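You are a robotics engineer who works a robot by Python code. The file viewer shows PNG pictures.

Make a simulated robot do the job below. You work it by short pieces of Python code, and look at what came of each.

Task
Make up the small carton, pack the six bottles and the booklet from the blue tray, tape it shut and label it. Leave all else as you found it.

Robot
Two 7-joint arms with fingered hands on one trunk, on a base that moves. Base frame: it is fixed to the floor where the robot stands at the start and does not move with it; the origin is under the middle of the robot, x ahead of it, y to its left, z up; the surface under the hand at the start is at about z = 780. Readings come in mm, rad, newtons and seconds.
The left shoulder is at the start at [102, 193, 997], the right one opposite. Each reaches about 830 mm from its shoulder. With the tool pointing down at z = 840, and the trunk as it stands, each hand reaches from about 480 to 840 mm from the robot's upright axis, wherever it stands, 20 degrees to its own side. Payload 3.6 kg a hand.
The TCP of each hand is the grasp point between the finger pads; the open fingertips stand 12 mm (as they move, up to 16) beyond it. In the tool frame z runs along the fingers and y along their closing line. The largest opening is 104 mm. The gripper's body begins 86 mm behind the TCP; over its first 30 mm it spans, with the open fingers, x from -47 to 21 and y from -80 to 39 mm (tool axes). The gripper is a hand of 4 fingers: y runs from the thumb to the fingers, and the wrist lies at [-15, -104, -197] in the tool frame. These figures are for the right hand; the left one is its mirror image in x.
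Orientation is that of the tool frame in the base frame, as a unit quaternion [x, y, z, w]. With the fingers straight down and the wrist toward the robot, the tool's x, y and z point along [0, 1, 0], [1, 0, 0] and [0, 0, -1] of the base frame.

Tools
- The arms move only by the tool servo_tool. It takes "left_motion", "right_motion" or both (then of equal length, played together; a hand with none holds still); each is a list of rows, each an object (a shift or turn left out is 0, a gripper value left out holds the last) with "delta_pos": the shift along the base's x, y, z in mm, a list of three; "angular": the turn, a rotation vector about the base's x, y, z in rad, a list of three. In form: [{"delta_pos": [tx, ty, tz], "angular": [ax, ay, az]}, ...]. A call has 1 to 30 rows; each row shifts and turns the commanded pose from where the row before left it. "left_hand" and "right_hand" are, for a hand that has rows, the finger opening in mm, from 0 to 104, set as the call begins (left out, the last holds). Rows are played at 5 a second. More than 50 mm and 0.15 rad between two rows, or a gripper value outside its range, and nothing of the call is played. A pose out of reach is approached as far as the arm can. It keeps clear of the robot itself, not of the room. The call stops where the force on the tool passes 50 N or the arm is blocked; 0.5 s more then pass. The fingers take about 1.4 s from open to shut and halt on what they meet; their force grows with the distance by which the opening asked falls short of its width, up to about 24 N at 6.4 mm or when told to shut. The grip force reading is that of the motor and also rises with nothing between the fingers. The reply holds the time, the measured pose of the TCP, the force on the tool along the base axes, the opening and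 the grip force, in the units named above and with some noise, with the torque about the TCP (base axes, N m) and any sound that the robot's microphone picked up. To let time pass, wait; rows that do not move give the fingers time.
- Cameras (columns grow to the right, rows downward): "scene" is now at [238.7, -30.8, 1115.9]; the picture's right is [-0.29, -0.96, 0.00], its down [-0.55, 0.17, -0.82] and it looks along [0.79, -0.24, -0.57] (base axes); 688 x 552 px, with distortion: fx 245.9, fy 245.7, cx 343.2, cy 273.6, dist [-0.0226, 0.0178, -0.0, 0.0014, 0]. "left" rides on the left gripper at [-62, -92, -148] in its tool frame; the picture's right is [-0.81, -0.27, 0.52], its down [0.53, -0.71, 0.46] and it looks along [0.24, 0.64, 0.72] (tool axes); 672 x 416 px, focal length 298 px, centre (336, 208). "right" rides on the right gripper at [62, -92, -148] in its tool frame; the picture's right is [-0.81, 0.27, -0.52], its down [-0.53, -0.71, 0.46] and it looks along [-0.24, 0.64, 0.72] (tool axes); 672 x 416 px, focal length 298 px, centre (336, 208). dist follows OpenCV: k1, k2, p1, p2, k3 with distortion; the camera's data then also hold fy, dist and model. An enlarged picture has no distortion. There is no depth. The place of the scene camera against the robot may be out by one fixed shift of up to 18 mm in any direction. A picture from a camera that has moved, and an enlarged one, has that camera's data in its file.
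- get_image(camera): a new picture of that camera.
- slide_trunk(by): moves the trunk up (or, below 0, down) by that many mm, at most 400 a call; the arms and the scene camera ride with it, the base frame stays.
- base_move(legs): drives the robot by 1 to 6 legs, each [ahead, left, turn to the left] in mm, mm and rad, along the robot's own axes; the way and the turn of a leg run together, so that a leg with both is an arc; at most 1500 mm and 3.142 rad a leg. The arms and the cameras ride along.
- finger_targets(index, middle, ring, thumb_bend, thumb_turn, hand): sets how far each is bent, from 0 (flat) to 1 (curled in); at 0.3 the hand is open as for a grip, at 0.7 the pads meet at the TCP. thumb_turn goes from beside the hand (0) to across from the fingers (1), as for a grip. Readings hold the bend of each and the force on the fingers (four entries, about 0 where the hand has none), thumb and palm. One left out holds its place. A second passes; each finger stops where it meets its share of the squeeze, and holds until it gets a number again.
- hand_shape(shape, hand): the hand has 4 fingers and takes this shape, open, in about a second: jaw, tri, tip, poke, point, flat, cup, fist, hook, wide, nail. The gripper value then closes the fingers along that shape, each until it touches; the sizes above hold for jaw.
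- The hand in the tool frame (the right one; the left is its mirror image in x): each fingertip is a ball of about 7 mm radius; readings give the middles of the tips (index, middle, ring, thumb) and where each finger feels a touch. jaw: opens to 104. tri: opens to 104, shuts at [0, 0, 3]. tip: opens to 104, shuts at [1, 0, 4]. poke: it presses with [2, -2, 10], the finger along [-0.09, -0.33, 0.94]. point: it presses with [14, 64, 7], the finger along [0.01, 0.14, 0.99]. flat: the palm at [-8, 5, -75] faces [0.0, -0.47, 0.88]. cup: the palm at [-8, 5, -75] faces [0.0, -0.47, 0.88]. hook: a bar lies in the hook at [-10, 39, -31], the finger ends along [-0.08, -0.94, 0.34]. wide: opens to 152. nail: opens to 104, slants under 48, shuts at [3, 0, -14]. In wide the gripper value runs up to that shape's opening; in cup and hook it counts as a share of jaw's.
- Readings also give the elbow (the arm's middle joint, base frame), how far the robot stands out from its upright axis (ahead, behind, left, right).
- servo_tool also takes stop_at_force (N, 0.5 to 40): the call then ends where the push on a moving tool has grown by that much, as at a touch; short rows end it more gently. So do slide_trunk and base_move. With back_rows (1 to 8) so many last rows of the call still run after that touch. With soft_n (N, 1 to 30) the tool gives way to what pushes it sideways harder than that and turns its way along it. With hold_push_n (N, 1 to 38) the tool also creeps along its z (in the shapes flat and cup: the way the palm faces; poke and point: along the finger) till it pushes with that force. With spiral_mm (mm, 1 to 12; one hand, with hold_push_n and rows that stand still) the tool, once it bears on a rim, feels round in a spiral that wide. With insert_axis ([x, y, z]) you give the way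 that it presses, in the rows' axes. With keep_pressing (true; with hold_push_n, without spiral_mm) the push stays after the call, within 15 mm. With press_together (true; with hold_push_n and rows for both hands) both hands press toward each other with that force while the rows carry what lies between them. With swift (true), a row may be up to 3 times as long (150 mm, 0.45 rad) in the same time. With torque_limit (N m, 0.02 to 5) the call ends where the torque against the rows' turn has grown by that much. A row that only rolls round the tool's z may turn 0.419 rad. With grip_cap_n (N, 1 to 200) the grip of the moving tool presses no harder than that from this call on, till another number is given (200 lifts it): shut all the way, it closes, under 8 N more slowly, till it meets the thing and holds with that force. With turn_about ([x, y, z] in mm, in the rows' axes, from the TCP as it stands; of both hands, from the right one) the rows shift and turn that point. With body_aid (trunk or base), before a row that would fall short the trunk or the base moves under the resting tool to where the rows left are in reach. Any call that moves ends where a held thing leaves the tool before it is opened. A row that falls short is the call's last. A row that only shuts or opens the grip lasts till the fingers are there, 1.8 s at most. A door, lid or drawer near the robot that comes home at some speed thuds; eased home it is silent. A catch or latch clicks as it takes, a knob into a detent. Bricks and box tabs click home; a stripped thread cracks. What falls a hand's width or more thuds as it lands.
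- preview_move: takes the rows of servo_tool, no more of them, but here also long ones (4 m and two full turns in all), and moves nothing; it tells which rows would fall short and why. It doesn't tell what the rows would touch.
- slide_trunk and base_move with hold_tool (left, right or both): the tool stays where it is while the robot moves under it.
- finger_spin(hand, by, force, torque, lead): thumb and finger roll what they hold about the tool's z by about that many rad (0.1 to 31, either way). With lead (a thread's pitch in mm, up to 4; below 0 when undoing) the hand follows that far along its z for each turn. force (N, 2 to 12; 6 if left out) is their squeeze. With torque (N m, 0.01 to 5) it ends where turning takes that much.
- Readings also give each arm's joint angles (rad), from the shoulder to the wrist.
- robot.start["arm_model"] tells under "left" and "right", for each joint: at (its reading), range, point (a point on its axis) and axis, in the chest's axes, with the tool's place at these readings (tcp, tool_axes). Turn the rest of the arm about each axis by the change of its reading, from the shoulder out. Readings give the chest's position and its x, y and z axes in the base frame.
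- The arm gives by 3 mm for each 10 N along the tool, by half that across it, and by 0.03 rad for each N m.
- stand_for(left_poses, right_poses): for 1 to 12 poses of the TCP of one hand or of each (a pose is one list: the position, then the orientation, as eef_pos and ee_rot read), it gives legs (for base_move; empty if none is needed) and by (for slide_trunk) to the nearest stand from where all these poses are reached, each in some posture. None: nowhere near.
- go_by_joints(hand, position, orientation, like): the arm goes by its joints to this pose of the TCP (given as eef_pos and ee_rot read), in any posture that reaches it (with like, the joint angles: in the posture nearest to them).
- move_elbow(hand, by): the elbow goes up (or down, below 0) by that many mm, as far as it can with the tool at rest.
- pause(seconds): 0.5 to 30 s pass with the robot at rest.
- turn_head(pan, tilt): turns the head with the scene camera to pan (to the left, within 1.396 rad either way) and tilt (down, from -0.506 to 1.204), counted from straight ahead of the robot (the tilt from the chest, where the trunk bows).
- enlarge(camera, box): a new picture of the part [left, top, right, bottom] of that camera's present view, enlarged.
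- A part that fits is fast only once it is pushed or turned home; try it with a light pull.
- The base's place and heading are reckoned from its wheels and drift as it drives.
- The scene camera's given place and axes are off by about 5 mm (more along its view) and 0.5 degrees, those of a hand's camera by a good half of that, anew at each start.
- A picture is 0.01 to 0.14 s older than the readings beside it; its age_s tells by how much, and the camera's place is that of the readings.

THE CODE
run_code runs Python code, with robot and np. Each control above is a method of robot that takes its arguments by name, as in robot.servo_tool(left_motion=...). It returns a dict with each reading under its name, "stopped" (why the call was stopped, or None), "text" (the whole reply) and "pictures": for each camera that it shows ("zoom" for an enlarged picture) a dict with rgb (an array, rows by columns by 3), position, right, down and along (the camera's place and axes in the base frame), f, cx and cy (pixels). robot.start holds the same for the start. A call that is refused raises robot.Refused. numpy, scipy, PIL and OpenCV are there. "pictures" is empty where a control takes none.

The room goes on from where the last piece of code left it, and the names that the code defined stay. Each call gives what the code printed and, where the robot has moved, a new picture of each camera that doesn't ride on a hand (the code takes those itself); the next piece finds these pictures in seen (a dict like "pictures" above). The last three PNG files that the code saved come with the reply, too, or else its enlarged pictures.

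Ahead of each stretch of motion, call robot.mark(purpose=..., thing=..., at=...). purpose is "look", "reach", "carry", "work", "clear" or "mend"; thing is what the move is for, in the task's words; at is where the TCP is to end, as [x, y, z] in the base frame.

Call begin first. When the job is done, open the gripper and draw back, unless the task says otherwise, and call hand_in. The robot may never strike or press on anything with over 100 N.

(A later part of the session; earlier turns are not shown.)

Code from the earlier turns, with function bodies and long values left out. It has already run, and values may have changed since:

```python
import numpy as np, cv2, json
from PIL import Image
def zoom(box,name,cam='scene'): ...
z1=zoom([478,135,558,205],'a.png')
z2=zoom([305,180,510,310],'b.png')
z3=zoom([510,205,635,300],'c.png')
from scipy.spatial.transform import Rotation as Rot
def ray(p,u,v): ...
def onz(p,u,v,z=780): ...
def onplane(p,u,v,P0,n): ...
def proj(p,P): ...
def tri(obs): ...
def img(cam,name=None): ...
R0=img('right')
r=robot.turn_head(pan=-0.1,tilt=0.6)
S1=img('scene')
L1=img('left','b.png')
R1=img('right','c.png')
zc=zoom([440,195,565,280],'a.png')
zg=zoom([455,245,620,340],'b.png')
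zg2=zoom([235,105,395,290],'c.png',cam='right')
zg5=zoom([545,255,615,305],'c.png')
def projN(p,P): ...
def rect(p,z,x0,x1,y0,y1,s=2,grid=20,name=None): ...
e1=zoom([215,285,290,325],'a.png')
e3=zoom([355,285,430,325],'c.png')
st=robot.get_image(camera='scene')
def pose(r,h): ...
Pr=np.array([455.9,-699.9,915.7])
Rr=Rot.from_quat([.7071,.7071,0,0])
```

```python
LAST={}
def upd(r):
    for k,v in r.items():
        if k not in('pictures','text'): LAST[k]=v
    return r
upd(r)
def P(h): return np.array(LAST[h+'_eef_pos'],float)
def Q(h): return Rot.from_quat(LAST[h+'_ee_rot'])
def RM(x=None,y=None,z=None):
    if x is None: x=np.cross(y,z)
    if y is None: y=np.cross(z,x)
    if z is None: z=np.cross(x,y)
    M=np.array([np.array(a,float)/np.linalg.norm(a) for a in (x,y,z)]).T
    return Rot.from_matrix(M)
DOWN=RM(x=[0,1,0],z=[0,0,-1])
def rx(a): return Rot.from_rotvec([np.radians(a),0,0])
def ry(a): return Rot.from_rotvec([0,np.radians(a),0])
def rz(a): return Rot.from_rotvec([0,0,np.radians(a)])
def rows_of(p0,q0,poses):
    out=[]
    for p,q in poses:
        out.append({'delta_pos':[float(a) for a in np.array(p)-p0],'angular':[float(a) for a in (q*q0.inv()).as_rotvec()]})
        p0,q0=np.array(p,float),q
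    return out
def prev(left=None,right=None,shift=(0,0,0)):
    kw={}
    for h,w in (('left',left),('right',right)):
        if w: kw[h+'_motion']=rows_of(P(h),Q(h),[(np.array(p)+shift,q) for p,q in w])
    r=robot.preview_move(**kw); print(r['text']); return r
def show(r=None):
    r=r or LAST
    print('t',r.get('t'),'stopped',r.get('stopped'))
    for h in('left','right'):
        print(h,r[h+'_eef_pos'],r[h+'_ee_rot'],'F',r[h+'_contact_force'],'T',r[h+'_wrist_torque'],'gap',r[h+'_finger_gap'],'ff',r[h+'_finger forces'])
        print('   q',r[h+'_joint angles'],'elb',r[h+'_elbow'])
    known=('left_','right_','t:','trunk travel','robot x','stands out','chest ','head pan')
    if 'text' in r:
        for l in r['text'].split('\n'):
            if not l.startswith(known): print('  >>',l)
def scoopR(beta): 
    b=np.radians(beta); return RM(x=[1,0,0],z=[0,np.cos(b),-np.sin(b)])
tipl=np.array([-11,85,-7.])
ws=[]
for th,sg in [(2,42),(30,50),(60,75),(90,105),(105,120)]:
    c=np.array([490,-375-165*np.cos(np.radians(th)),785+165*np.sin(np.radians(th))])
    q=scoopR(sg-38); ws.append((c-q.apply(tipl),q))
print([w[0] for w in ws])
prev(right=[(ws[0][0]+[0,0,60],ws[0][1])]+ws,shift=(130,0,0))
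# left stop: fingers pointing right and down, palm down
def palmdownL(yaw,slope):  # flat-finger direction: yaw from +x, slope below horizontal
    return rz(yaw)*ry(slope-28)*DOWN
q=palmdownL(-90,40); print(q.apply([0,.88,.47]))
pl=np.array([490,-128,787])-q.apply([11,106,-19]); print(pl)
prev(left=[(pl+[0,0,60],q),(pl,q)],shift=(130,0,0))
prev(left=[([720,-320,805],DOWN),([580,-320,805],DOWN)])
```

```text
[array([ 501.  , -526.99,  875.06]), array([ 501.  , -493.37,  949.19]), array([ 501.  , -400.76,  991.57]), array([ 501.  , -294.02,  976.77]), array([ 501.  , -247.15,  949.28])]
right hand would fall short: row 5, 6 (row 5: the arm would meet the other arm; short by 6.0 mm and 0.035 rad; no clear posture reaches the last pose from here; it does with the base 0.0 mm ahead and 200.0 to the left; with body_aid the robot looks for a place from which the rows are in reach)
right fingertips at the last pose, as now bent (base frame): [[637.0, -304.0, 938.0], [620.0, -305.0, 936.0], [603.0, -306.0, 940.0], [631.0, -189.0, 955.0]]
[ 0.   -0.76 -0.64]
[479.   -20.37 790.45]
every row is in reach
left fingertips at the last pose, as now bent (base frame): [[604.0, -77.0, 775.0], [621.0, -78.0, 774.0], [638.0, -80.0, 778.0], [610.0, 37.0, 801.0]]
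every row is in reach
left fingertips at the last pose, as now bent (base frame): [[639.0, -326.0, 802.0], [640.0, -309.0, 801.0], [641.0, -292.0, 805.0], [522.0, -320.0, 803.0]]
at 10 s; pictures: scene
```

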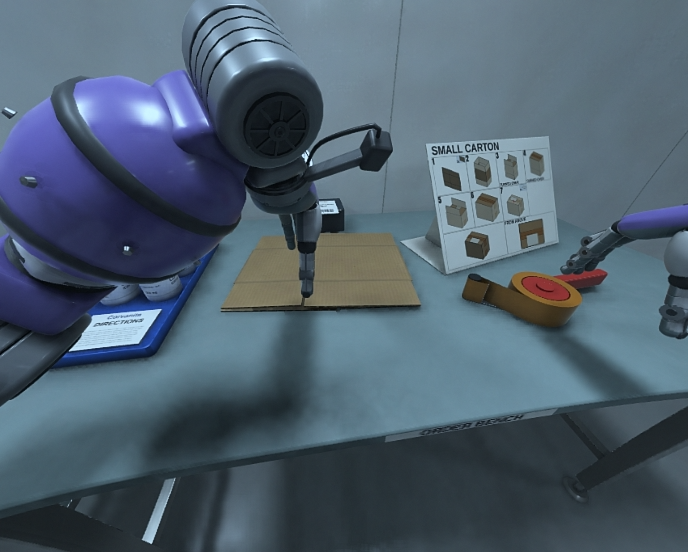

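```python
from scipy.interpolate import PchipInterpolator
from scipy.spatial.transform import Slerp
def path(p0,q0,wps,n=None,v=35,w=0.11,ease=True):
    """smooth path through waypoints -> dense poses"""
    ps=[np.array(p0,float)]+[np.array(p,float) for p,q in wps]; qs=[q0]+[q for p,q in wps]
    d=[max(np.linalg.norm(ps[i+1]-ps[i])/v,(qs[i+1]*qs[i].inv()).magnitude()/w,1e-3) for i in range(len(wps))]
    s=np.r_[0,np.cumsum(d)]
    if n is None: n=max(1,int(np.ceil(s[-1]+(1 if ease and s[-1]>2 else 0))))
    if len(ps)>2:
        from scipy.interpolate import CubicHermiteSpline
        f=PchipInterpolator(s,np.array(ps))
    else:
        f=lambda t:ps[0]+(ps[1]-ps[0])*t/s[-1]
    sl=Slerp(s,Rot.concatenate(qs))
    wt=np.ones(n)
    if ease and n>3: wt[0]=wt[-1]=0.5
    ts=np.clip(np.cumsum(wt)/wt.sum()*s[-1],0,s[-1])
    return [(np.array(f(t)),sl(t)) for t in ts]
def okrows(rs): return all(np.linalg.norm(a['delta_pos'])<49.5 and np.linalg.norm(a['angular'])<0.148 for a in rs)
def plan(left=None,right=None,v=35,w=0.11,ease=True,n=None):
    W={h:x for h,x in(('left',left),('right',right)) if x}
    if n is None: n=max(len(path(P(h),Q(h),x,v=v,w=w,ease=ease)) for h,x in W.items())
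    while True:
        R={h:rows_of(P(h),Q(h),path(P(h),Q(h),x,n=n,v=v,w=w,ease=ease)) for h,x in W.items()}
        if all(okrows(a) for a in R.values()): return R,n
        n+=1
def go(left=None,right=None,v=35,w=0.11,ease=True,n=None,quiet=False,**kw):
    R,n=plan(left,right,v,w,ease,n)
    for i in range(0,n,30):
        r=upd(robot.servo_tool(**{h+'_motion':a[i:i+30] for h,a in R.items()},**kw))
        if r['stopped']: break
    if not quiet: show(r)
    return r
def chk(left=None,right=None,v=35,w=0.11):
    R,n=plan(left,right,v,w)
    if n>30: R={h:rows_of(P(h),Q(h),path(P(h),Q(h),x,n=30,v=v,w=w)) for h,x in(('left',left),('right',right)) if x}
    r=robot.preview_move(**{h+'_motion':a for h,a in R.items()}); print(n,'rows:',r['text'].split('\n')[0] if 'every' in r['text'] else r['text']); return r
def rel(h,d,n=1,ang=(0,0,0),quiet=False,still=0,**kw):
    rs=[{'delta_pos':[float(a)/n for a in d],'angular':[float(a)/n for a in ang]}]*n+[{'delta_pos':[0,0,0]}]*still
    r=upd(robot.servo_tool(**{h+'_motion':rs},**kw))
    if not quiet: show(r)
    return r
def tips(h): return np.array([P(h)+Q(h).apply(t) for t in LAST[h+'_fingertips']])
robot.mark(purpose='reach',thing='small carton',at=[715,-343,803])
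go(left=[([680,-338,865],DOWN),([715,-343,818],DOWN)],quiet=True)
r=rel('left',[0,0,-24],n=8,stop_at_force=4)
print(tips('left'))
L2=img('left','b.png')
```

```text
t 13.7 stopped stopped in row 7 (left hand): the force on the tool changed by as much as was asked; the commanded pose now lies on the row's line, as far along as the tool got
left [716.3, -342.9, 804.0] [0.707, 0.707, 0.002, 0.002] F [0.5, 1.0, 1.0] T [0.01, -0.02, 0.0] gap 103.8 ff [0.0, 0.6, 0.0, 0.1, 0.0, 0.0]
   q [2.054, 0.119, -1.206, 1.089, 0.737, -1.367, 0.901] elb [411.4, -123.7, 949.4]
right [455.1, -699.4, 917.0] [0.708, 0.706, 0.0, 0.0] F [0.7, 0.3, 0.0] T [0.0, 0.0, 0.0] gap 103.4 ff [0.2, 0.1, 0.0, 0.0, 0.0, 0.1]
   q [1.061, 2.072, -0.293, 2.147, 1.74, -0.852, 0.501] elb [72.2, -792.6, 1137.4]
  >> left joints allow a turn about the tool's z of: [1.222, -0.873]
  >> stopped in row 7 (left hand): the force on the tool changed by as much as was asked; the commanded pose now lies on the row's line, as far along as the tool got
[[ 774.32 -348.6   801.43]
 [ 776.12 -331.9   800.54]
 [ 776.1  -315.2   804.84]
 [ 657.02 -343.2   801.16]]
at 14 s; pictures: scene, b.png
```

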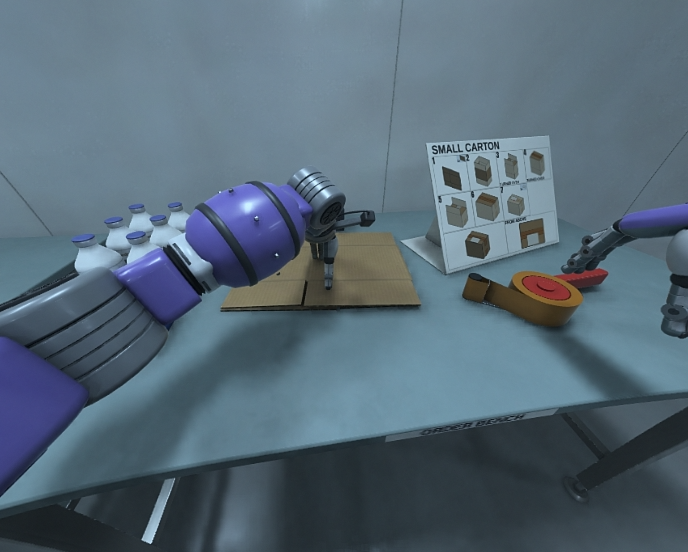

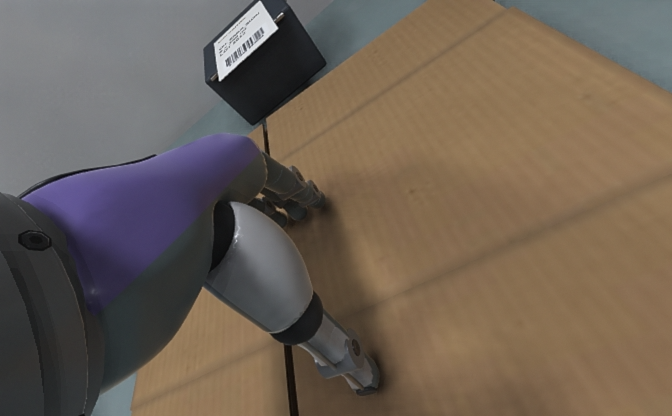

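```python
robot.mark(purpose='carry',thing='small carton',at=[580,-343,802])
r=rel('left',[0,0,-2],n=1,still=3)
e2b=zoom([285,285,360,325],'a.png')
r=rel('left',[-30,0,0],n=3)
e3b=zoom([215,255,440,345],'b.png')
```

```text
t 14.6 stopped None
left [716.3, -343.2, 803.9] [0.708, 0.706, 0.002, 0.002] F [-0.5, 0.6, 4.2] T [0.06, -0.23, 0.04] gap 103.8 ff [0.0, 3.7, 0.0, 0.1, 0.1, 0.0]
   q [2.056, 0.115, -1.206, 1.084, 0.738, -1.368, 0.897] elb [413.3, -120.4, 949.4]
right [454.9, -699.4, 917.2] [0.708, 0.706, 0.0, 0.0] F [0.6, -0.2, -0.5] T [0.0, 0.0, -0.02] gap 103.4 ff [0.0, 0.0, 0.0, 0.0, 0.0, 0.1]
   q [1.061, 2.072, -0.293, 2.147, 1.74, -0.852, 0.501] elb [72.2, -792.6, 1137.4]
  >> left joints allow a turn about the tool's z of: [1.222, -0.873]
t 15.7 stopped None
left [684.3, -343.4, 803.9] [0.708, 0.707, 0.003, 0.004] F [1.3, -0.1, 3.3] T [0.05, -0.26, -0.02] gap 104.1 ff [0.1, 3.7, 0.0, 0.0, 0.1, 0.2]
   q [2.021, 0.18, -1.204, 1.279, 0.714, -1.452, 0.986] elb [410.6, -99.6, 938.8]
right [455.1, -699.4, 917.2] [0.708, 0.706, 0.0, 0.0] F [1.1, -0.4, -0.8] T [-0.02, -0.01, -0.01] gap 103.4 ff [0.1, 0.1, 0.1, 0.0, 0.0, 0.0]
   q [1.061, 2.072, -0.293, 2.147, 1.74, -0.852, 0.501] elb [72.2, -792.6, 1137.4]
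  >> left joints allow a turn about the tool's z of: [1.396, -1.047]
at 16 s; pictures: scene, a.png, b.png
```

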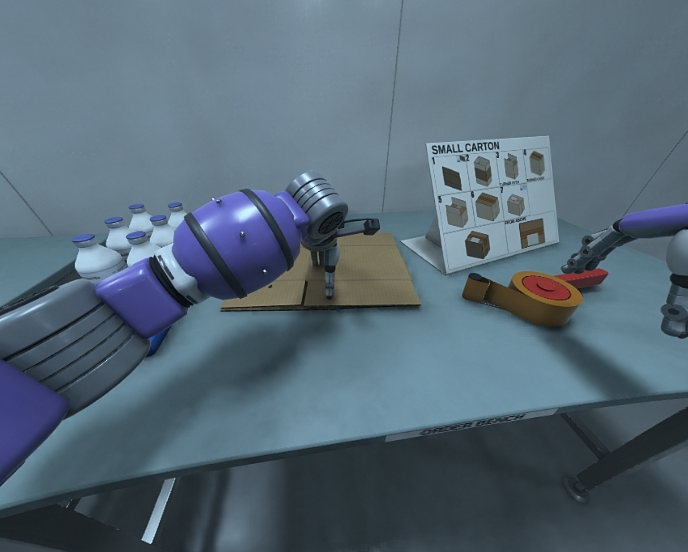

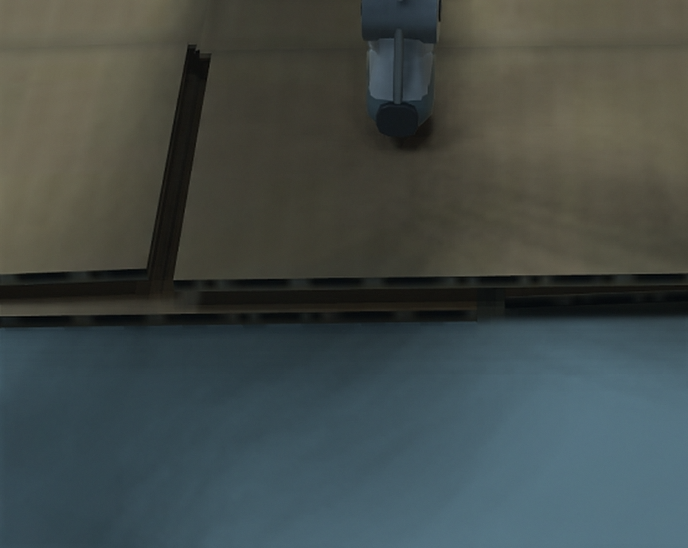

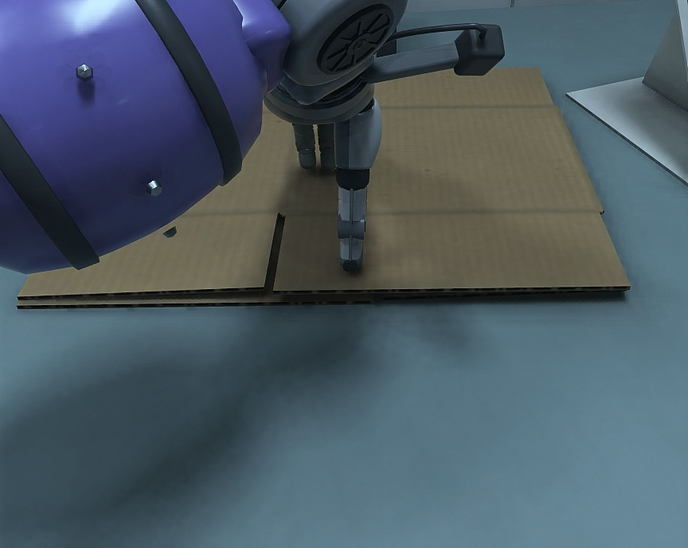

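```python
r=rel('left',[0,0,-4],n=2,still=2)
r=rel('left',[-15,0,0],n=3,still=2)
e3c=zoom([215,255,440,345],'b.png')
```

```text
t 16.7 stopped None
left [686.4, -344.1, 803.8] [0.708, 0.706, 0.005, 0.006] F [2.8, 0.1, 7.2] T [0.07, -0.43, -0.01] gap 103.7 ff [0.0, 6.4, 0.0, 0.0, 0.5, 0.0]
   q [2.018, 0.182, -1.206, 1.286, 0.707, -1.45, 0.99] elb [409.6, -102.9, 936.6]
right [454.9, -699.4, 917.1] [0.708, 0.706, 0.0, 0.0] F [0.0, -0.6, 0.1] T [0.01, 0.0, -0.01] gap 103.4 ff [0.0, 0.0, 0.0, 0.0, 0.1, 0.0]
   q [1.061, 2.072, -0.293, 2.147, 1.74, -0.852, 0.501] elb [72.2, -792.6, 1137.4]
  >> left joints allow a turn about the tool's z of: [1.396, -1.047]
t 18.1 stopped None
left [672.8, -343.4, 803.4] [0.708, 0.706, 0.007, 0.006] F [4.3, -0.3, 8.4] T [0.06, -0.54, -0.03] gap 104.0 ff [0.0, 8.0, 0.0, 0.1, 0.5, 0.1]
   q [2.002, 0.209, -1.204, 1.372, 0.696, -1.487, 1.026] elb [404.8, -92.8, 931.5]
right [454.9, -699.4, 917.2] [0.708, 0.706, 0.0, 0.0] F [-0.1, 1.0, 0.4] T [-0.01, 0.01, -0.01] gap 103.4 ff [0.0, 0.0, 0.0, 0.0, 0.1, 0.0]
   q [1.061, 2.072, -0.293, 2.147, 1.74, -0.852, 0.501] elb [72.2, -792.6, 1137.4]
  >> left joints allow a turn about the tool's z of: [1.571, -1.222]
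at 18 s; pictures: scene, b.png
```

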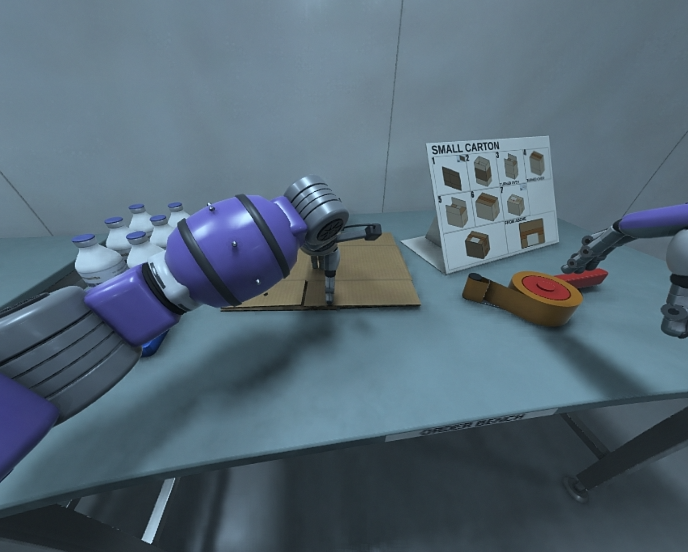

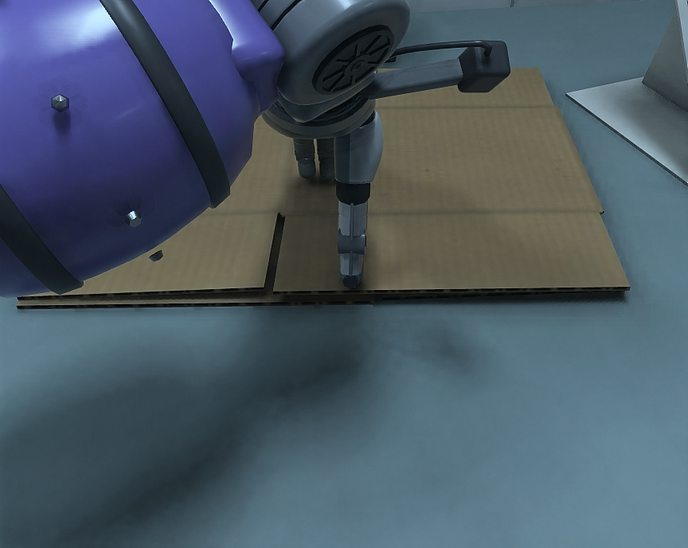

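```python
robot.mark(purpose='reach',thing='small carton',at=[710,-540,870])
r=upd(robot.hand_shape(shape='flat',hand='right'))
print(r['right_fingertips'],r['right_bend'])
S2=img('scene')
zf=zoom([540,170,688,320],'a.png')
print('card TL',tri([(S1,426,143),(z1,25,12),(R0,597,56)]))
print('card BL',onz(zc,33,482,783),'BR',onz(zc,653,302,783))
print('card TR',tri([(S1,549,136),(R1,604,58)]))
print('carton corners',onz(e1,52,301,790),onz(e3,605,271,796),'fold L',onz(e1,171,76,790),'fold R',onz(e3,526,45,795))
print('fold L',tri([(e1,171,76),(z2,72,369)]),'fold R',tri([(e3,526,45),(z2,581,303),(R1,219,83),(L1,538,105)]))
```

```text
[[11.0, 90.7, -19.0], [-10.0, 102.1, -15.1], [-31.5, 91.2, -17.1], [47.8, 52.4, -44.6]] [0.03, 0.04, 0.06, 0.32, 0.09]
card TL (array([ 839.1 , -578.15, 1048.03]), [2.8, 2.2, 3.9])
card BL [ 696.31 -626.59  783.  ] BR [  825.42 -1032.97   783.  ]
card TR (array([ 932.85, -956.5 , 1051.09]), [1.6, 1.6])
carton corners [ 623.04 -131.44  790.  ] [ 586.79 -521.87  796.  ] fold L [ 703.95 -135.26  790.  ] fold R [ 669.33 -532.94  795.  ]
fold L (array([ 710.86, -132.07,  784.13]), [0.8, 0.8]) fold R (array([ 668.78, -527.82,  795.38]), [4.6, 1.7, 1.0, 5.4])
at 19 s; pictures: scene, a.png
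```

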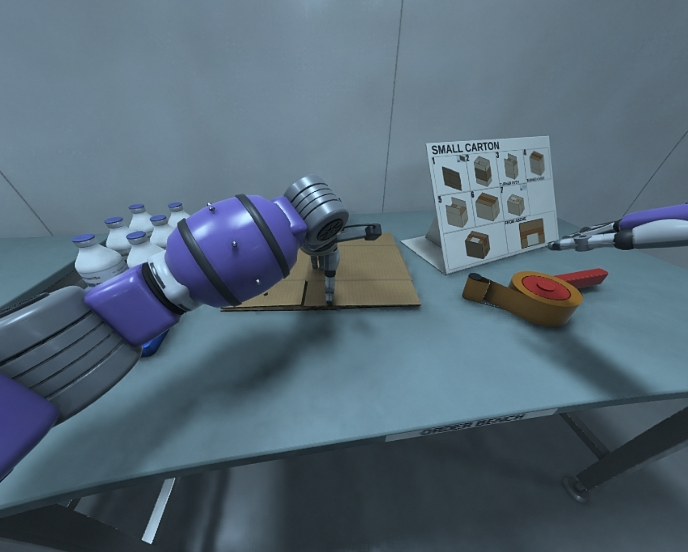

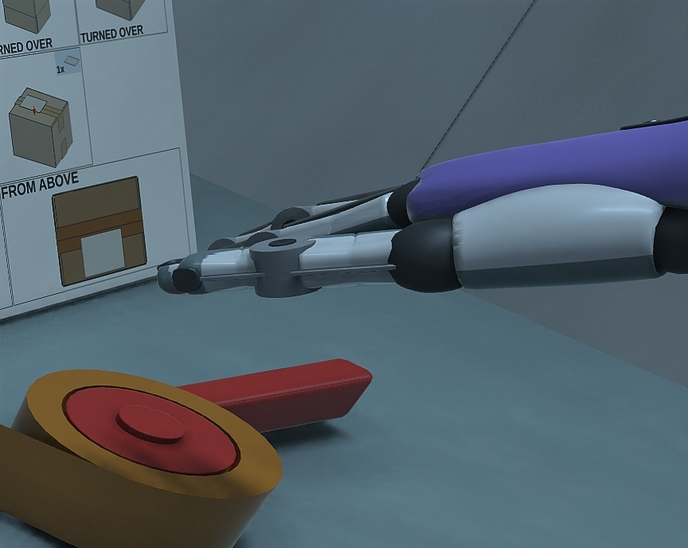

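```python
f1=zoom([185,55,255,105],'a.png',cam='right')
u,v=proj(S2,[669,-530,792]); f2=zoom([int(u-20),int(v-16),int(u+20),int(v+16)],'b.png')
u,v=proj(R1,[704,-135,788]); print(u,v); f3=zoom([120,15,210,85],'c.png',cam='right')
```

```text
-120.67155468818345 -176.12821864637732
at 19 s; pictures: a.png, b.png, c.png
```

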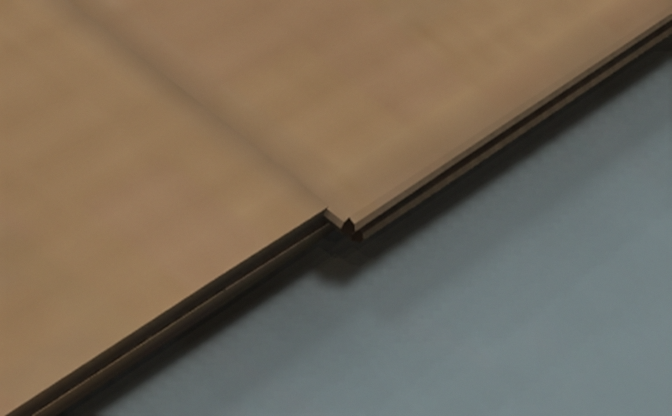

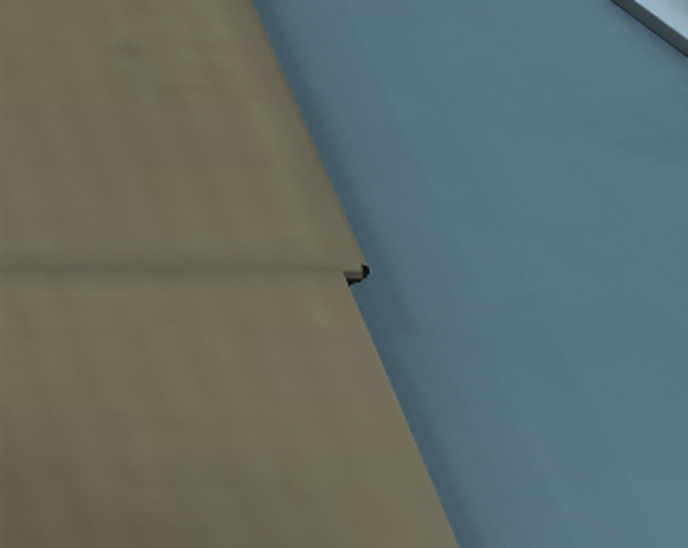

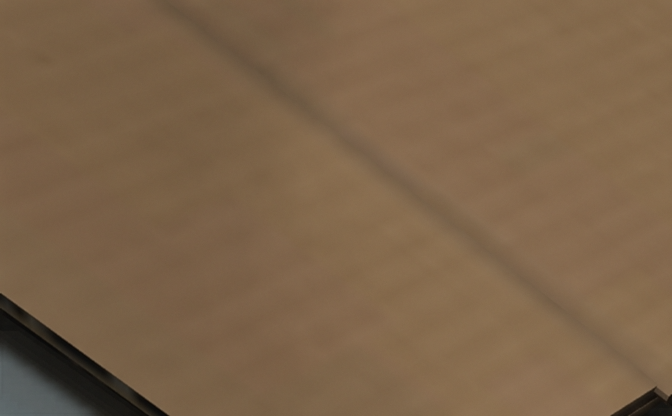

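```python
FT=np.array([0,.8821,.4711]);NT=np.array([0,-.4711,.8821])
HB=Rot.from_matrix(np.array([[1,0,0],FT,NT]).T)
def flatq(f,n):
    f=np.array(f,float);n=np.array(n,float);n/=np.linalg.norm(n);f=f-n*(f@n);f/=np.linalg.norm(f)
    return RM(y=f,z=n)*HB.inv()
def pad(h,sig,pitch,yaw=0):
    s=1 if h=='right' else -1; a=np.radians(sig);p=np.radians(pitch)
    n=np.array([0,s*np.sin(a),np.cos(a)]);d=np.array([0,s*np.cos(a),-np.sin(a)])
    return rz(yaw)*flatq(np.cos(p)*d+np.sin(p)*np.array([1,0,0]),n)
MID={'right':np.array([-10,102.1,-15.1]),'left':np.array([10,102.1,-15.1])}
def at(h,tip,q,t=None): return (np.array(tip,float)-q.apply(MID[h] if t is None else t),q)
qL=pad('left',80,22,-4.8);qR=pad('right',60,22,-4.8)
aL=at('left',[760,-122,815],qL);aR=at('right',[725,-553,815],qR)
print(aL[0],aR[0], aL[0]+qL.apply([15,-104,-197]), aR[0]+qR.apply([-15,-104,-197]))
robot.mark(purpose='reach',thing='small carton',at=list(aL[0]))
go(left=[([665,-335,850],DOWN),([660,-300,900],Rot.from_rotvec(0.2*(qL*DOWN.inv()).as_rotvec())*DOWN)],quiet=True)
r=upd(robot.hand_shape(shape='flat',hand='left'));print(r['left_fingertips'])
mL=at('left',[745,-150,890],qL);mR=at('right',[690,-570,900],qR)
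chk(left=[mL,aL],right=[mR,aR])
```

```text
[ 734.39 -166.49  905.09] [ 704.35 -538.36  915.56] [ 664.33   -8.46 1046.4 ] [ 605.64 -721.54  996.48]
[[-11.3, 92.7, -20.4], [10.7, 103.1, -15.1], [32.0, 91.7, -17.7], [-47.8, 50.6, -44.1]]
23 rows: every row is in reach
at 22 s; pictures: scene
```

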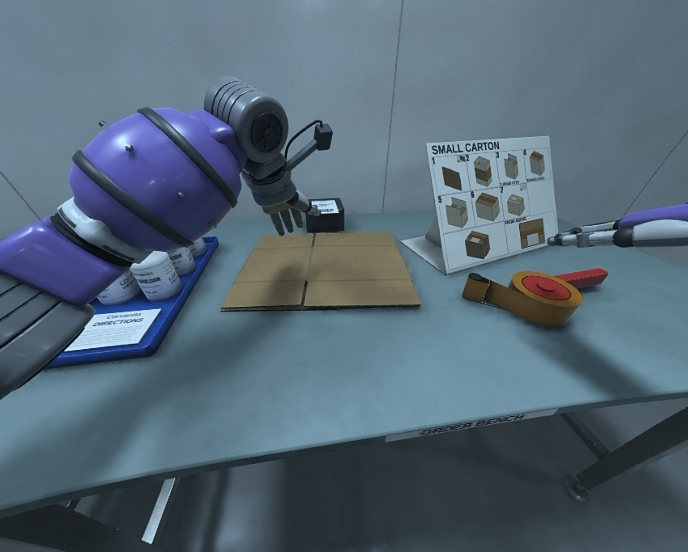

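```python
MID['left']=np.array([10.7,103.1,-15.1])
aL=at('left',[760,-122,800],qL);aR=at('right',[725,-553,800],qR)
r=go(left=[mL,aL],right=[mR,aR],v=30,w=0.11)
print(tips('left'),tips('right'))
S3=img('scene');L3=img('left','b.png');R3=img('right','c.png')
```

```text
t 26.9 stopped None
left [734.4, -165.9, 892.0] [0.115, 0.792, -0.581, 0.148] F [-0.3, 0.6, -0.4] T [0.01, 0.03, 0.03] gap 0.0 ff [0.0, 0.1, 0.1, 0.0, 0.1, 0.1]
   q [1.958, 0.421, -0.494, 0.806, 1.26, -1.585, 1.607] elb [386.7, -14.7, 940.4]
right [703.5, -538.5, 900.9] [-0.683, -0.023, -0.215, 0.697] F [-0.7, 0.5, 0.5] T [0.0, 0.0, 0.0] gap 95.9 ff [0.0, 0.1, 0.0, 0.0, 0.0, 0.1]
   q [-0.799, 2.236, 1.325, 1.103, 2.681, -0.939, 1.457] elb [315.6, -745.9, 1012.6]
  >> left joints allow a turn about the tool's z of: [2.094, -0.175]
  >> right joints allow a turn about the tool's z of: [0.524, -0.698]
[[ 775.45 -118.95  819.5 ]
 [ 759.24 -116.2   799.4 ]
 [ 736.49 -113.67  800.41]
 [ 786.78 -104.61  870.61]] [[ 740.03 -567.67  812.13]
 [ 723.32 -557.5   796.43]
 [ 700.28 -555.24  795.79]
 [ 747.48 -595.92  857.42]]
at 27 s; pictures: scene, b.png, c.png
```

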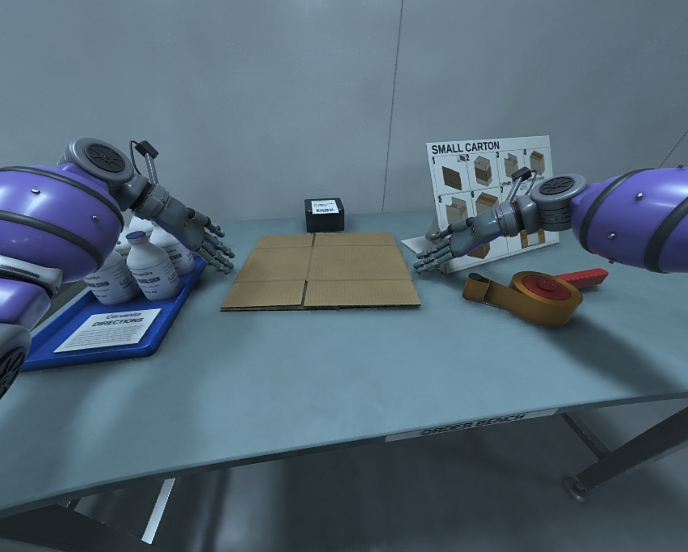

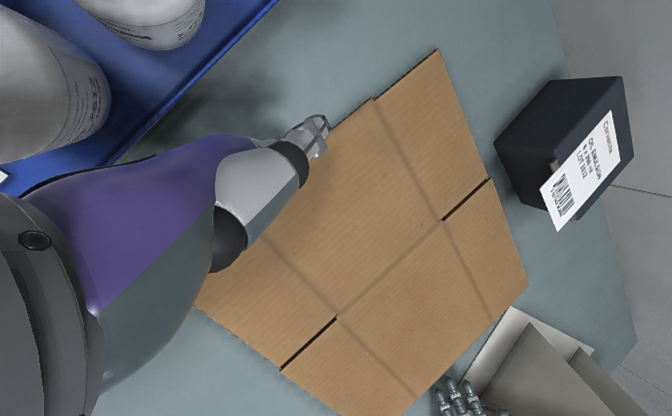

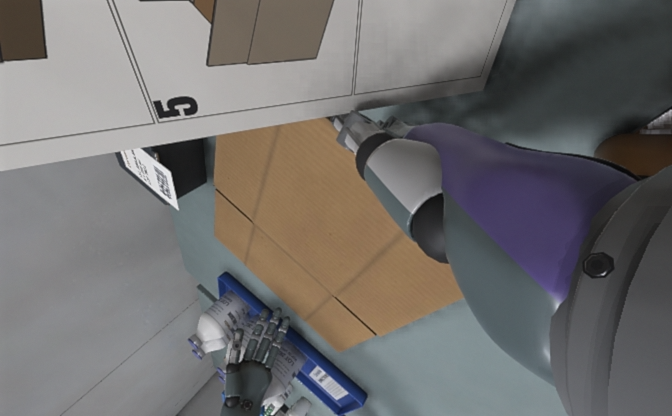

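```python
def rel2(dl,dr,n=1,al=(0,0,0),ar=(0,0,0),still=0,quiet=False,**kw):
    mk=lambda d,a:[{'delta_pos':[float(x)/n for x in d],'angular':[float(x)/n for x in a]}]*n+[{'delta_pos':[0,0,0]}]*still
    r=upd(robot.servo_tool(left_motion=mk(dl,al),right_motion=mk(dr,ar),**kw))
    if not quiet: show(r)
    return r
def brief(r=None):
    r=r or LAST
    print('t',r['t'],r['stopped'])
    for h in('left','right'):
        print(h,r[h+'_eef_pos'],'F',r[h+'_contact_force'],'ff',r[h+'_finger forces'],'bend',r[h+'_bend']);print('   tips',tips(h).round(1).tolist())
robot.mark(purpose='reach',thing='small carton',at=[725,-525,892])
rel2([-8,-8,-11.5],[-10,8,-8],n=3,stop_at_force=4,quiet=True);brief()
rel2([0,-8,0],[0,8,0],n=4,still=2,stop_at_force=4,quiet=True);brief()
zz=zoom([200,225,440,325],'a.png')
```

```text
t 28.0 None
left [725.0, -173.6, 881.0] F [0.5, 1.1, 3.4] ff [0.0, 3.2, 0.0, 0.0, 0.1, 0.0] bend [0.01, 0.0, 0.0, 0.72, 0.0]
   tips [[766.8, -125.4, 809.3], [751.7, -123.6, 789.2], [727.2, -121.0, 789.6], [777.3, -112.1, 860.0]]
right [693.1, -531.1, 892.6] F [0.0, -0.4, 1.3] ff [0.1, 1.4, 0.5, 0.0, 0.1, 0.0] bend [0.01, 0.0, 0.0, 0.7, 0.0]
   tips [[729.8, -560.3, 803.9], [714.7, -549.7, 787.9], [690.0, -548.1, 787.5], [737.4, -588.4, 849.3]]
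t 29.7 None
left [725.4, -181.8, 880.0] F [-0.2, 1.8, 3.9] ff [0.1, 4.5, 0.0, 0.0, 0.0, 0.0] bend [0.01, 0.0, 0.0, 0.72, 0.0]
   tips [[768.4, -132.6, 807.4], [752.5, -129.5, 788.7], [727.9, -128.5, 789.0], [777.8, -120.2, 859.6]]
right [693.2, -522.7, 892.7] F [-0.1, -0.8, 1.8] ff [0.1, 1.6, 0.7, 0.0, 0.1, 0.1] bend [0.01, 0.0, 0.0, 0.7, 0.0]
   tips [[730.0, -552.4, 804.2], [714.0, -541.4, 789.3], [690.2, -540.1, 787.7], [737.4, -580.3, 849.7]]
at 30 s; pictures: scene, a.png
```

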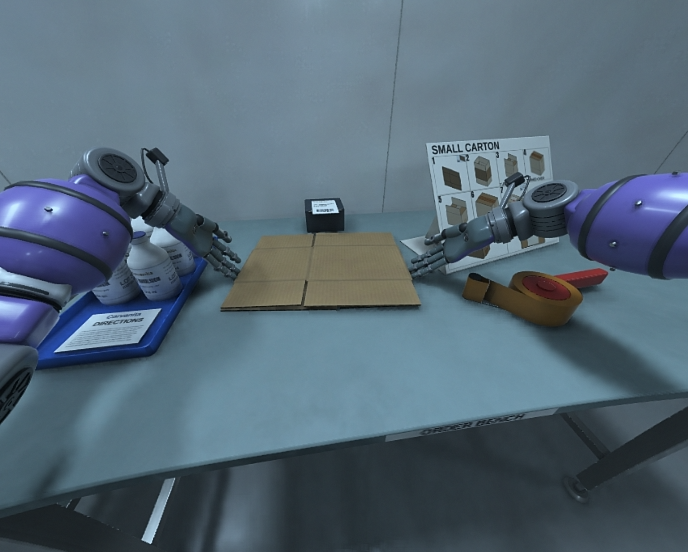

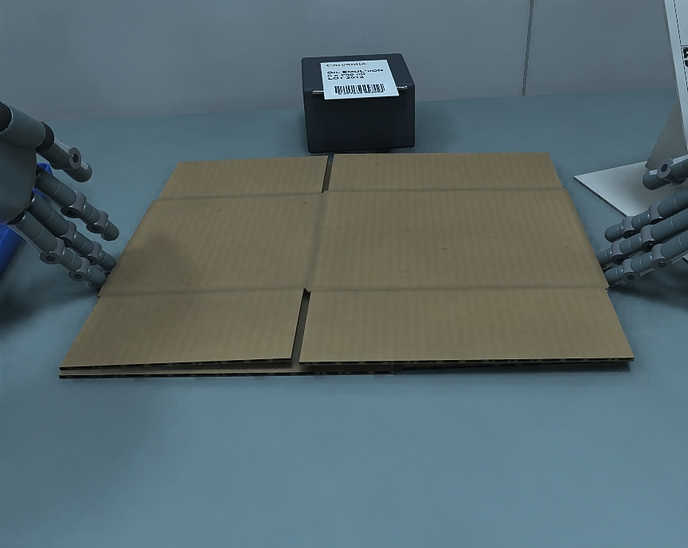

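```python
rel2([0,-2,2],[0,2,1.5],n=1,still=2,quiet=True);brief()
rel2([0,-5,0],[0,5,0],n=5,still=2,stop_at_force=4,quiet=True);brief()
zz=zoom([200,225,440,325],'a.png')
```

```text
t 30.8 None
left [725.1, -184.5, 881.1] F [0.0, 2.3, 3.4] ff [0.1, 2.9, 0.9, 0.1, 0.0, 0.0] bend [0.01, 0.0, 0.0, 0.72, 0.0]
   tips [[767.9, -135.2, 808.4], [749.3, -132.0, 789.1], [726.6, -131.1, 789.6], [777.4, -122.8, 860.6]]
right [694.0, -519.7, 894.3] F [0.0, -0.7, 1.4] ff [0.1, 2.8, 0.8, 0.0, 0.0, 0.0] bend [0.01, 0.0, 0.0, 0.7, 0.0]
   tips [[730.9, -549.2, 805.8], [714.2, -539.4, 790.0], [690.7, -538.9, 789.2], [738.3, -577.1, 851.2]]
t 32.3 stopped in row 5 (right hand): the force on the tool changed by as much as was asked; the commanded pose now lies on the row's line, as far along as the tool got
left [725.4, -185.3, 880.8] F [0.1, 3.6, 1.4] ff [0.1, 3.3, 0.8, 0.0, 0.0, 0.0] bend [0.01, 0.0, 0.0, 0.72, 0.0]
   tips [[768.0, -135.3, 808.4], [751.3, -133.8, 789.8], [726.6, -131.1, 789.7], [777.5, -123.3, 860.8]]
right [693.9, -519.7, 894.4] F [0.4, -3.4, 2.4] ff [0.0, 3.1, 1.3, 0.0, 0.0, 0.0] bend [0.01, 0.0, 0.0, 0.7, 0.0]
   tips [[730.5, -550.4, 806.2], [714.1, -541.3, 789.6], [689.8, -538.3, 790.7], [737.9, -577.9, 851.9]]
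at 32 s; pictures: scene, a.png
```

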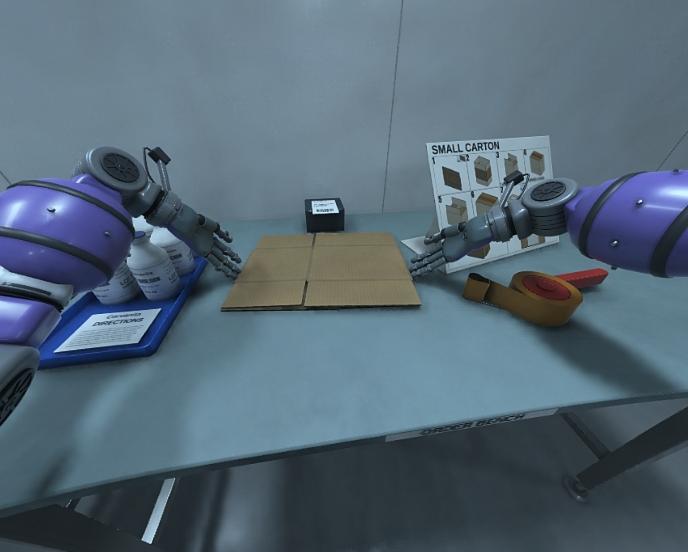

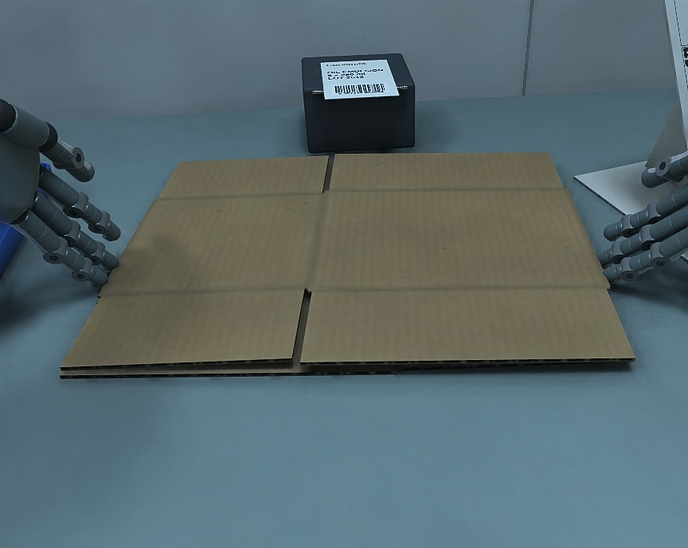

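```python
robot.mark(purpose='carry',thing='small carton',at=[600,-517,905])
rel2([0,-1.5,0.5],[0,2,1],n=1,still=1,quiet=True);brief()
rel2([-40,0,0],[-35,0,10],n=5,still=2,quiet=True);brief()
zz=zoom([200,235,440,335],'a.png')
```

```text
t 33.0 None
left [725.6, -184.9, 881.0] F [-0.3, 4.3, 1.5] ff [0.0, 3.3, 1.1, 0.1, 0.1, 0.0] bend [0.01, 0.0, 0.0, 0.72, 0.0]
   tips [[768.0, -135.4, 808.4], [750.9, -132.6, 789.2], [726.9, -131.6, 789.4], [777.8, -123.2, 860.3]]
right [694.2, -519.2, 894.3] F [-0.9, -3.4, 1.9] ff [0.1, 2.8, 2.3, 0.0, 0.0, 0.0] bend [0.01, 0.0, 0.0, 0.7, 0.0]
   tips [[730.7, -550.3, 806.2], [714.4, -540.9, 788.8], [690.0, -538.5, 788.9], [738.0, -577.7, 852.0]]
t 34.9 None
left [687.1, -187.3, 884.9] F [2.6, 2.4, 5.5] ff [0.1, 3.7, 2.3, 0.0, 0.1, 0.0] bend [0.0, 0.0, 0.0, 0.72, 0.0]
   tips [[730.5, -138.3, 812.6], [714.4, -137.5, 794.1], [690.4, -134.8, 793.8], [739.9, -126.0, 864.6]]
right [658.1, -519.2, 903.5] F [0.1, -3.9, -1.0] ff [0.0, 1.5, 1.4, 0.1, 0.1, 0.0] bend [0.01, 0.0, 0.01, 0.7, 0.0]
   tips [[694.3, -550.1, 815.2], [678.7, -539.3, 799.5], [654.7, -536.5, 800.0], [701.8, -577.5, 860.9]]
at 35 s; pictures: scene, a.png
```

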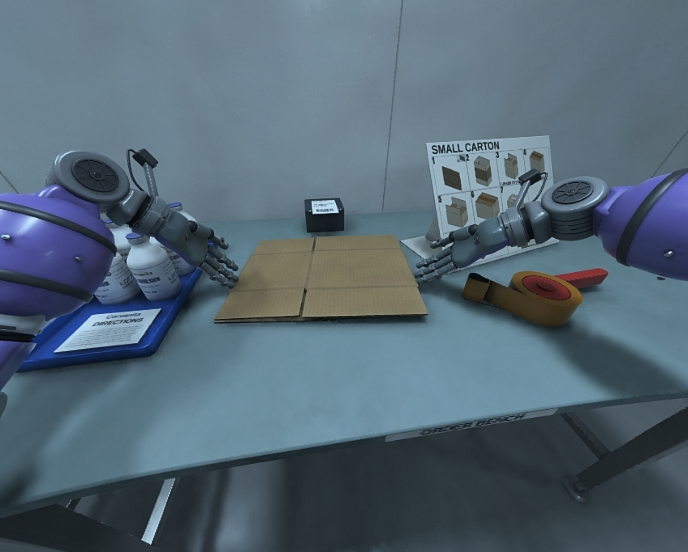

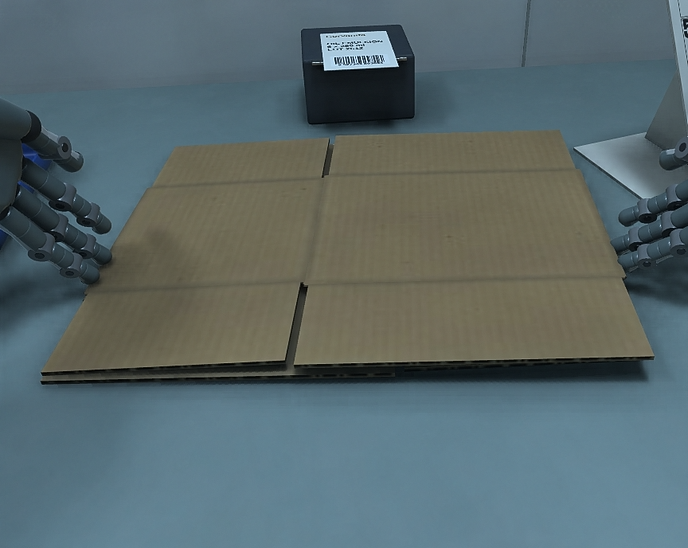

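```python
robot.mark(purpose='mend',thing='small carton',at=[690,-183,881])
r=upd(robot.servo_tool(left_motion=[{'delta_pos':[3,5,1]},{'delta_pos':[2,5,-1]},{'delta_pos':[0,0,-1]},{'delta_pos':[0,0,0]},{'delta_pos':[0,0,0]}]));brief()
zz=zoom([200,235,440,335],'a.png')
```

```text
t 36.6 None
left [690.7, -178.1, 881.0] F [-1.4, -1.5, 4.2] ff [0.1, 4.5, 0.3, 0.1, 0.0, 0.0] bend [0.0, 0.0, 0.0, 0.72, 0.0]
   tips [[734.2, -125.6, 806.7], [715.8, -127.1, 787.2], [692.6, -125.8, 788.9], [743.1, -116.8, 859.8]]
right [658.9, -517.9, 905.5] F [-0.4, 0.0, -0.3] ff [0.0, 0.0, 0.1, 0.0, 0.0, 0.0] bend [0.01, 0.0, 0.0, 0.7, 0.0]
   tips [[695.5, -547.7, 817.0], [679.7, -539.2, 799.3], [655.4, -535.9, 802.2], [702.9, -575.6, 862.4]]
at 37 s; pictures: scene, a.png
```

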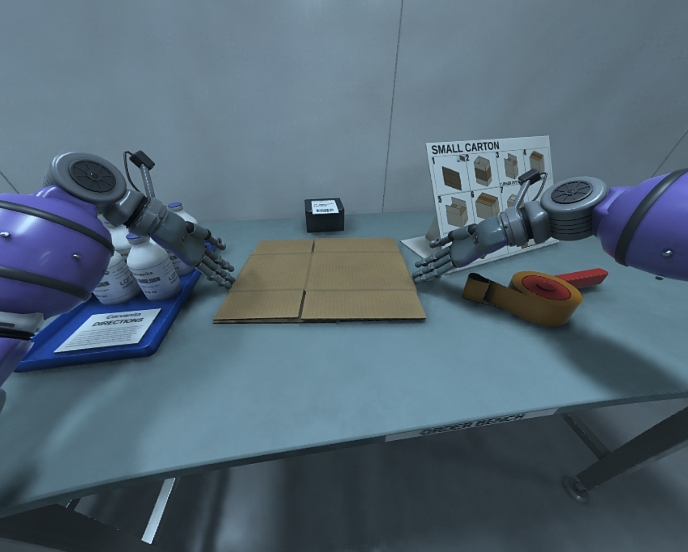

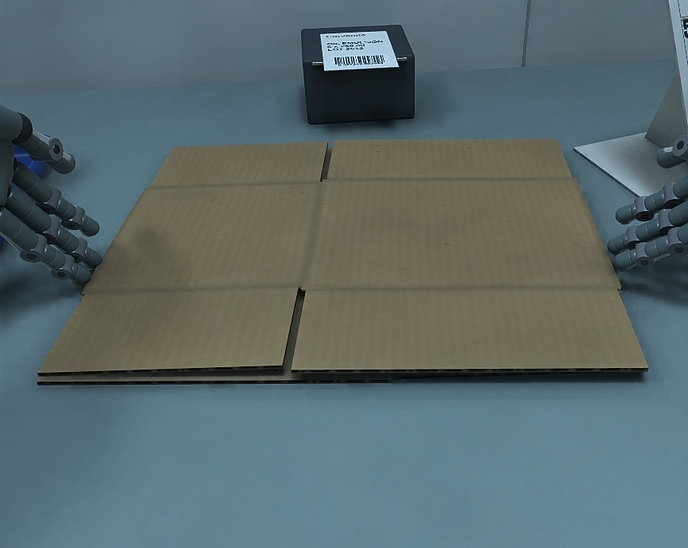

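```python
r=upd(robot.servo_tool(right_motion=[{'delta_pos':[3,-2,-4]},{'delta_pos':[3,0,-6]}],left_motion=[{'delta_pos':[0,0,0]},{'delta_pos':[0,0,1]}]))
rel2([0,-3,0],[0,8,0],n=4,still=2,quiet=True);brief()
zz=zoom([200,235,440,335],'a.png')
```

```text
t 39.2 None
left [690.2, -178.6, 881.3] F [-0.4, 3.5, 1.9] ff [0.0, 2.7, 1.6, 0.0, 0.0, 0.1] bend [0.01, 0.0, 0.0, 0.72, 0.0]
   tips [[733.6, -126.4, 808.5], [716.1, -125.5, 788.2], [691.2, -124.0, 790.4], [742.7, -117.1, 860.8]]
right [664.7, -513.1, 893.8] F [-1.2, -3.0, 1.3] ff [0.0, 1.8, 1.7, 0.0, 0.1, 0.0] bend [0.01, 0.0, 0.0, 0.7, 0.0]
   tips [[701.1, -544.0, 805.5], [685.0, -534.9, 787.9], [661.2, -533.0, 789.2], [708.5, -571.4, 851.3]]
at 39 s; pictures: scene, a.png
```

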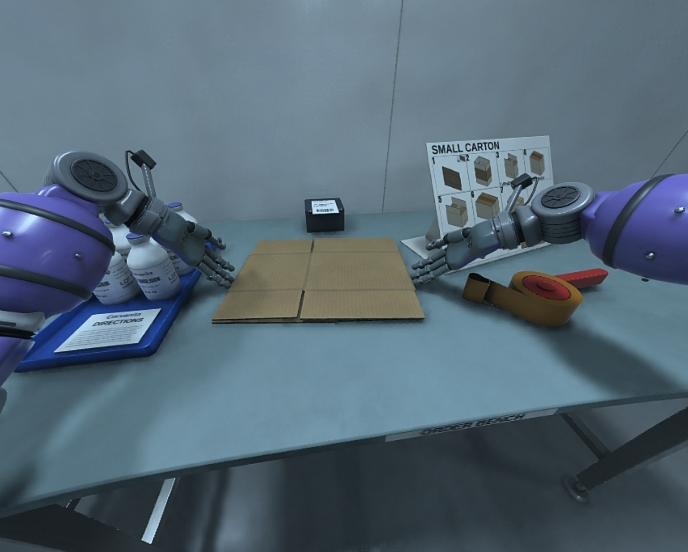

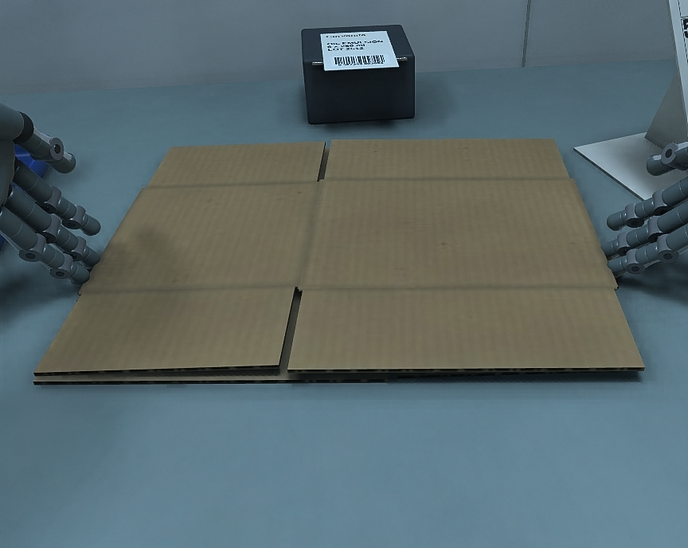

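```python
def hb(h,x,f,n):
    s=1 if h=='right' else -1
    return P(h)+Q(h).apply(np.array([s*x,0,0])+f*FT+n*NT)
for f in (40,0,-40,-80,-120):
    print(f,hb('right',-42,f,-68),hb('right',-42,f,-95))
print(P('right')+Q('right').apply([-15,-104,-197]),LAST['right_elbow'])
zz=zoom([400,160,620,330],'a.png')
```

```text
40 [ 638.02 -544.63  814.54] [ 635.94 -568.14  801.43]
0 [ 621.4  -561.23  846.93] [ 619.33 -584.74  833.81]
-40 [ 604.79 -577.82  879.31] [ 602.72 -601.34  866.2 ]
-80 [ 588.18 -594.42  911.69] [ 586.1  -617.93  898.58]
-120 [ 571.57 -611.02  944.08] [ 569.49 -634.53  930.96]
[ 564.87 -694.36  977.65] [289.8, -764.7, 1019.1]
at 39 s; pictures: a.png
```

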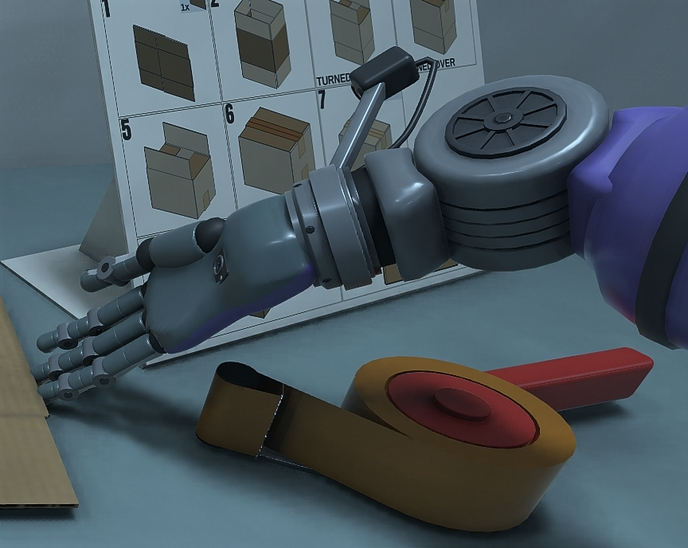

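```python
robot.mark(purpose='carry',thing='small carton',at=[430,-512,898])
rel('right',[0,1.5,5],n=2,quiet=True);brief()
r=upd(robot.base_move(legs=[[-110,0,0]]));brief();print(r['robot x, y, heading'])
zz=zoom([200,235,440,335],'a.png')
```

```text
t 40.1 None
left [690.4, -178.4, 880.9] F [0.4, 4.3, 2.9] ff [0.1, 2.1, 3.1, 0.0, 0.0, 0.1] bend [0.01, 0.0, 0.0, 0.72, 0.0]
   tips [[733.8, -125.8, 808.3], [717.0, -124.4, 789.0], [692.3, -125.0, 789.6], [742.8, -116.8, 860.6]]
right [665.0, -513.2, 899.0] F [-1.0, -6.7, -0.5] ff [0.0, 2.1, 3.4, 0.1, 0.0, 0.1] bend [0.01, 0.0, 0.0, 0.7, 0.0]
   tips [[701.4, -544.5, 810.9], [685.4, -534.8, 793.8], [660.7, -532.4, 795.0], [708.7, -571.7, 856.8]]
t 41.9 None
left [579.7, -179.4, 884.5] F [-2.9, 3.5, 6.2] ff [0.0, 8.2, 1.5, 0.0, 0.0, 0.1] bend [0.01, 0.01, 0.01, 0.72, 0.0]
   tips [[623.1, -126.6, 812.1], [605.2, -130.2, 794.6], [580.8, -126.7, 794.6], [632.0, -117.6, 864.5]]
right [553.8, -510.9, 899.6] F [-0.6, -3.9, -0.1] ff [0.0, 3.0, 0.9, 0.1, 0.0, 0.1] bend [0.01, 0.0, 0.0, 0.7, 0.0]
   tips [[590.5, -541.4, 811.3], [574.3, -530.6, 794.8], [549.7, -529.5, 795.5], [598.0, -568.9, 857.1]]
[-112.8, -322.0, -0.001]
at 42 s; pictures: scene, a.png
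```

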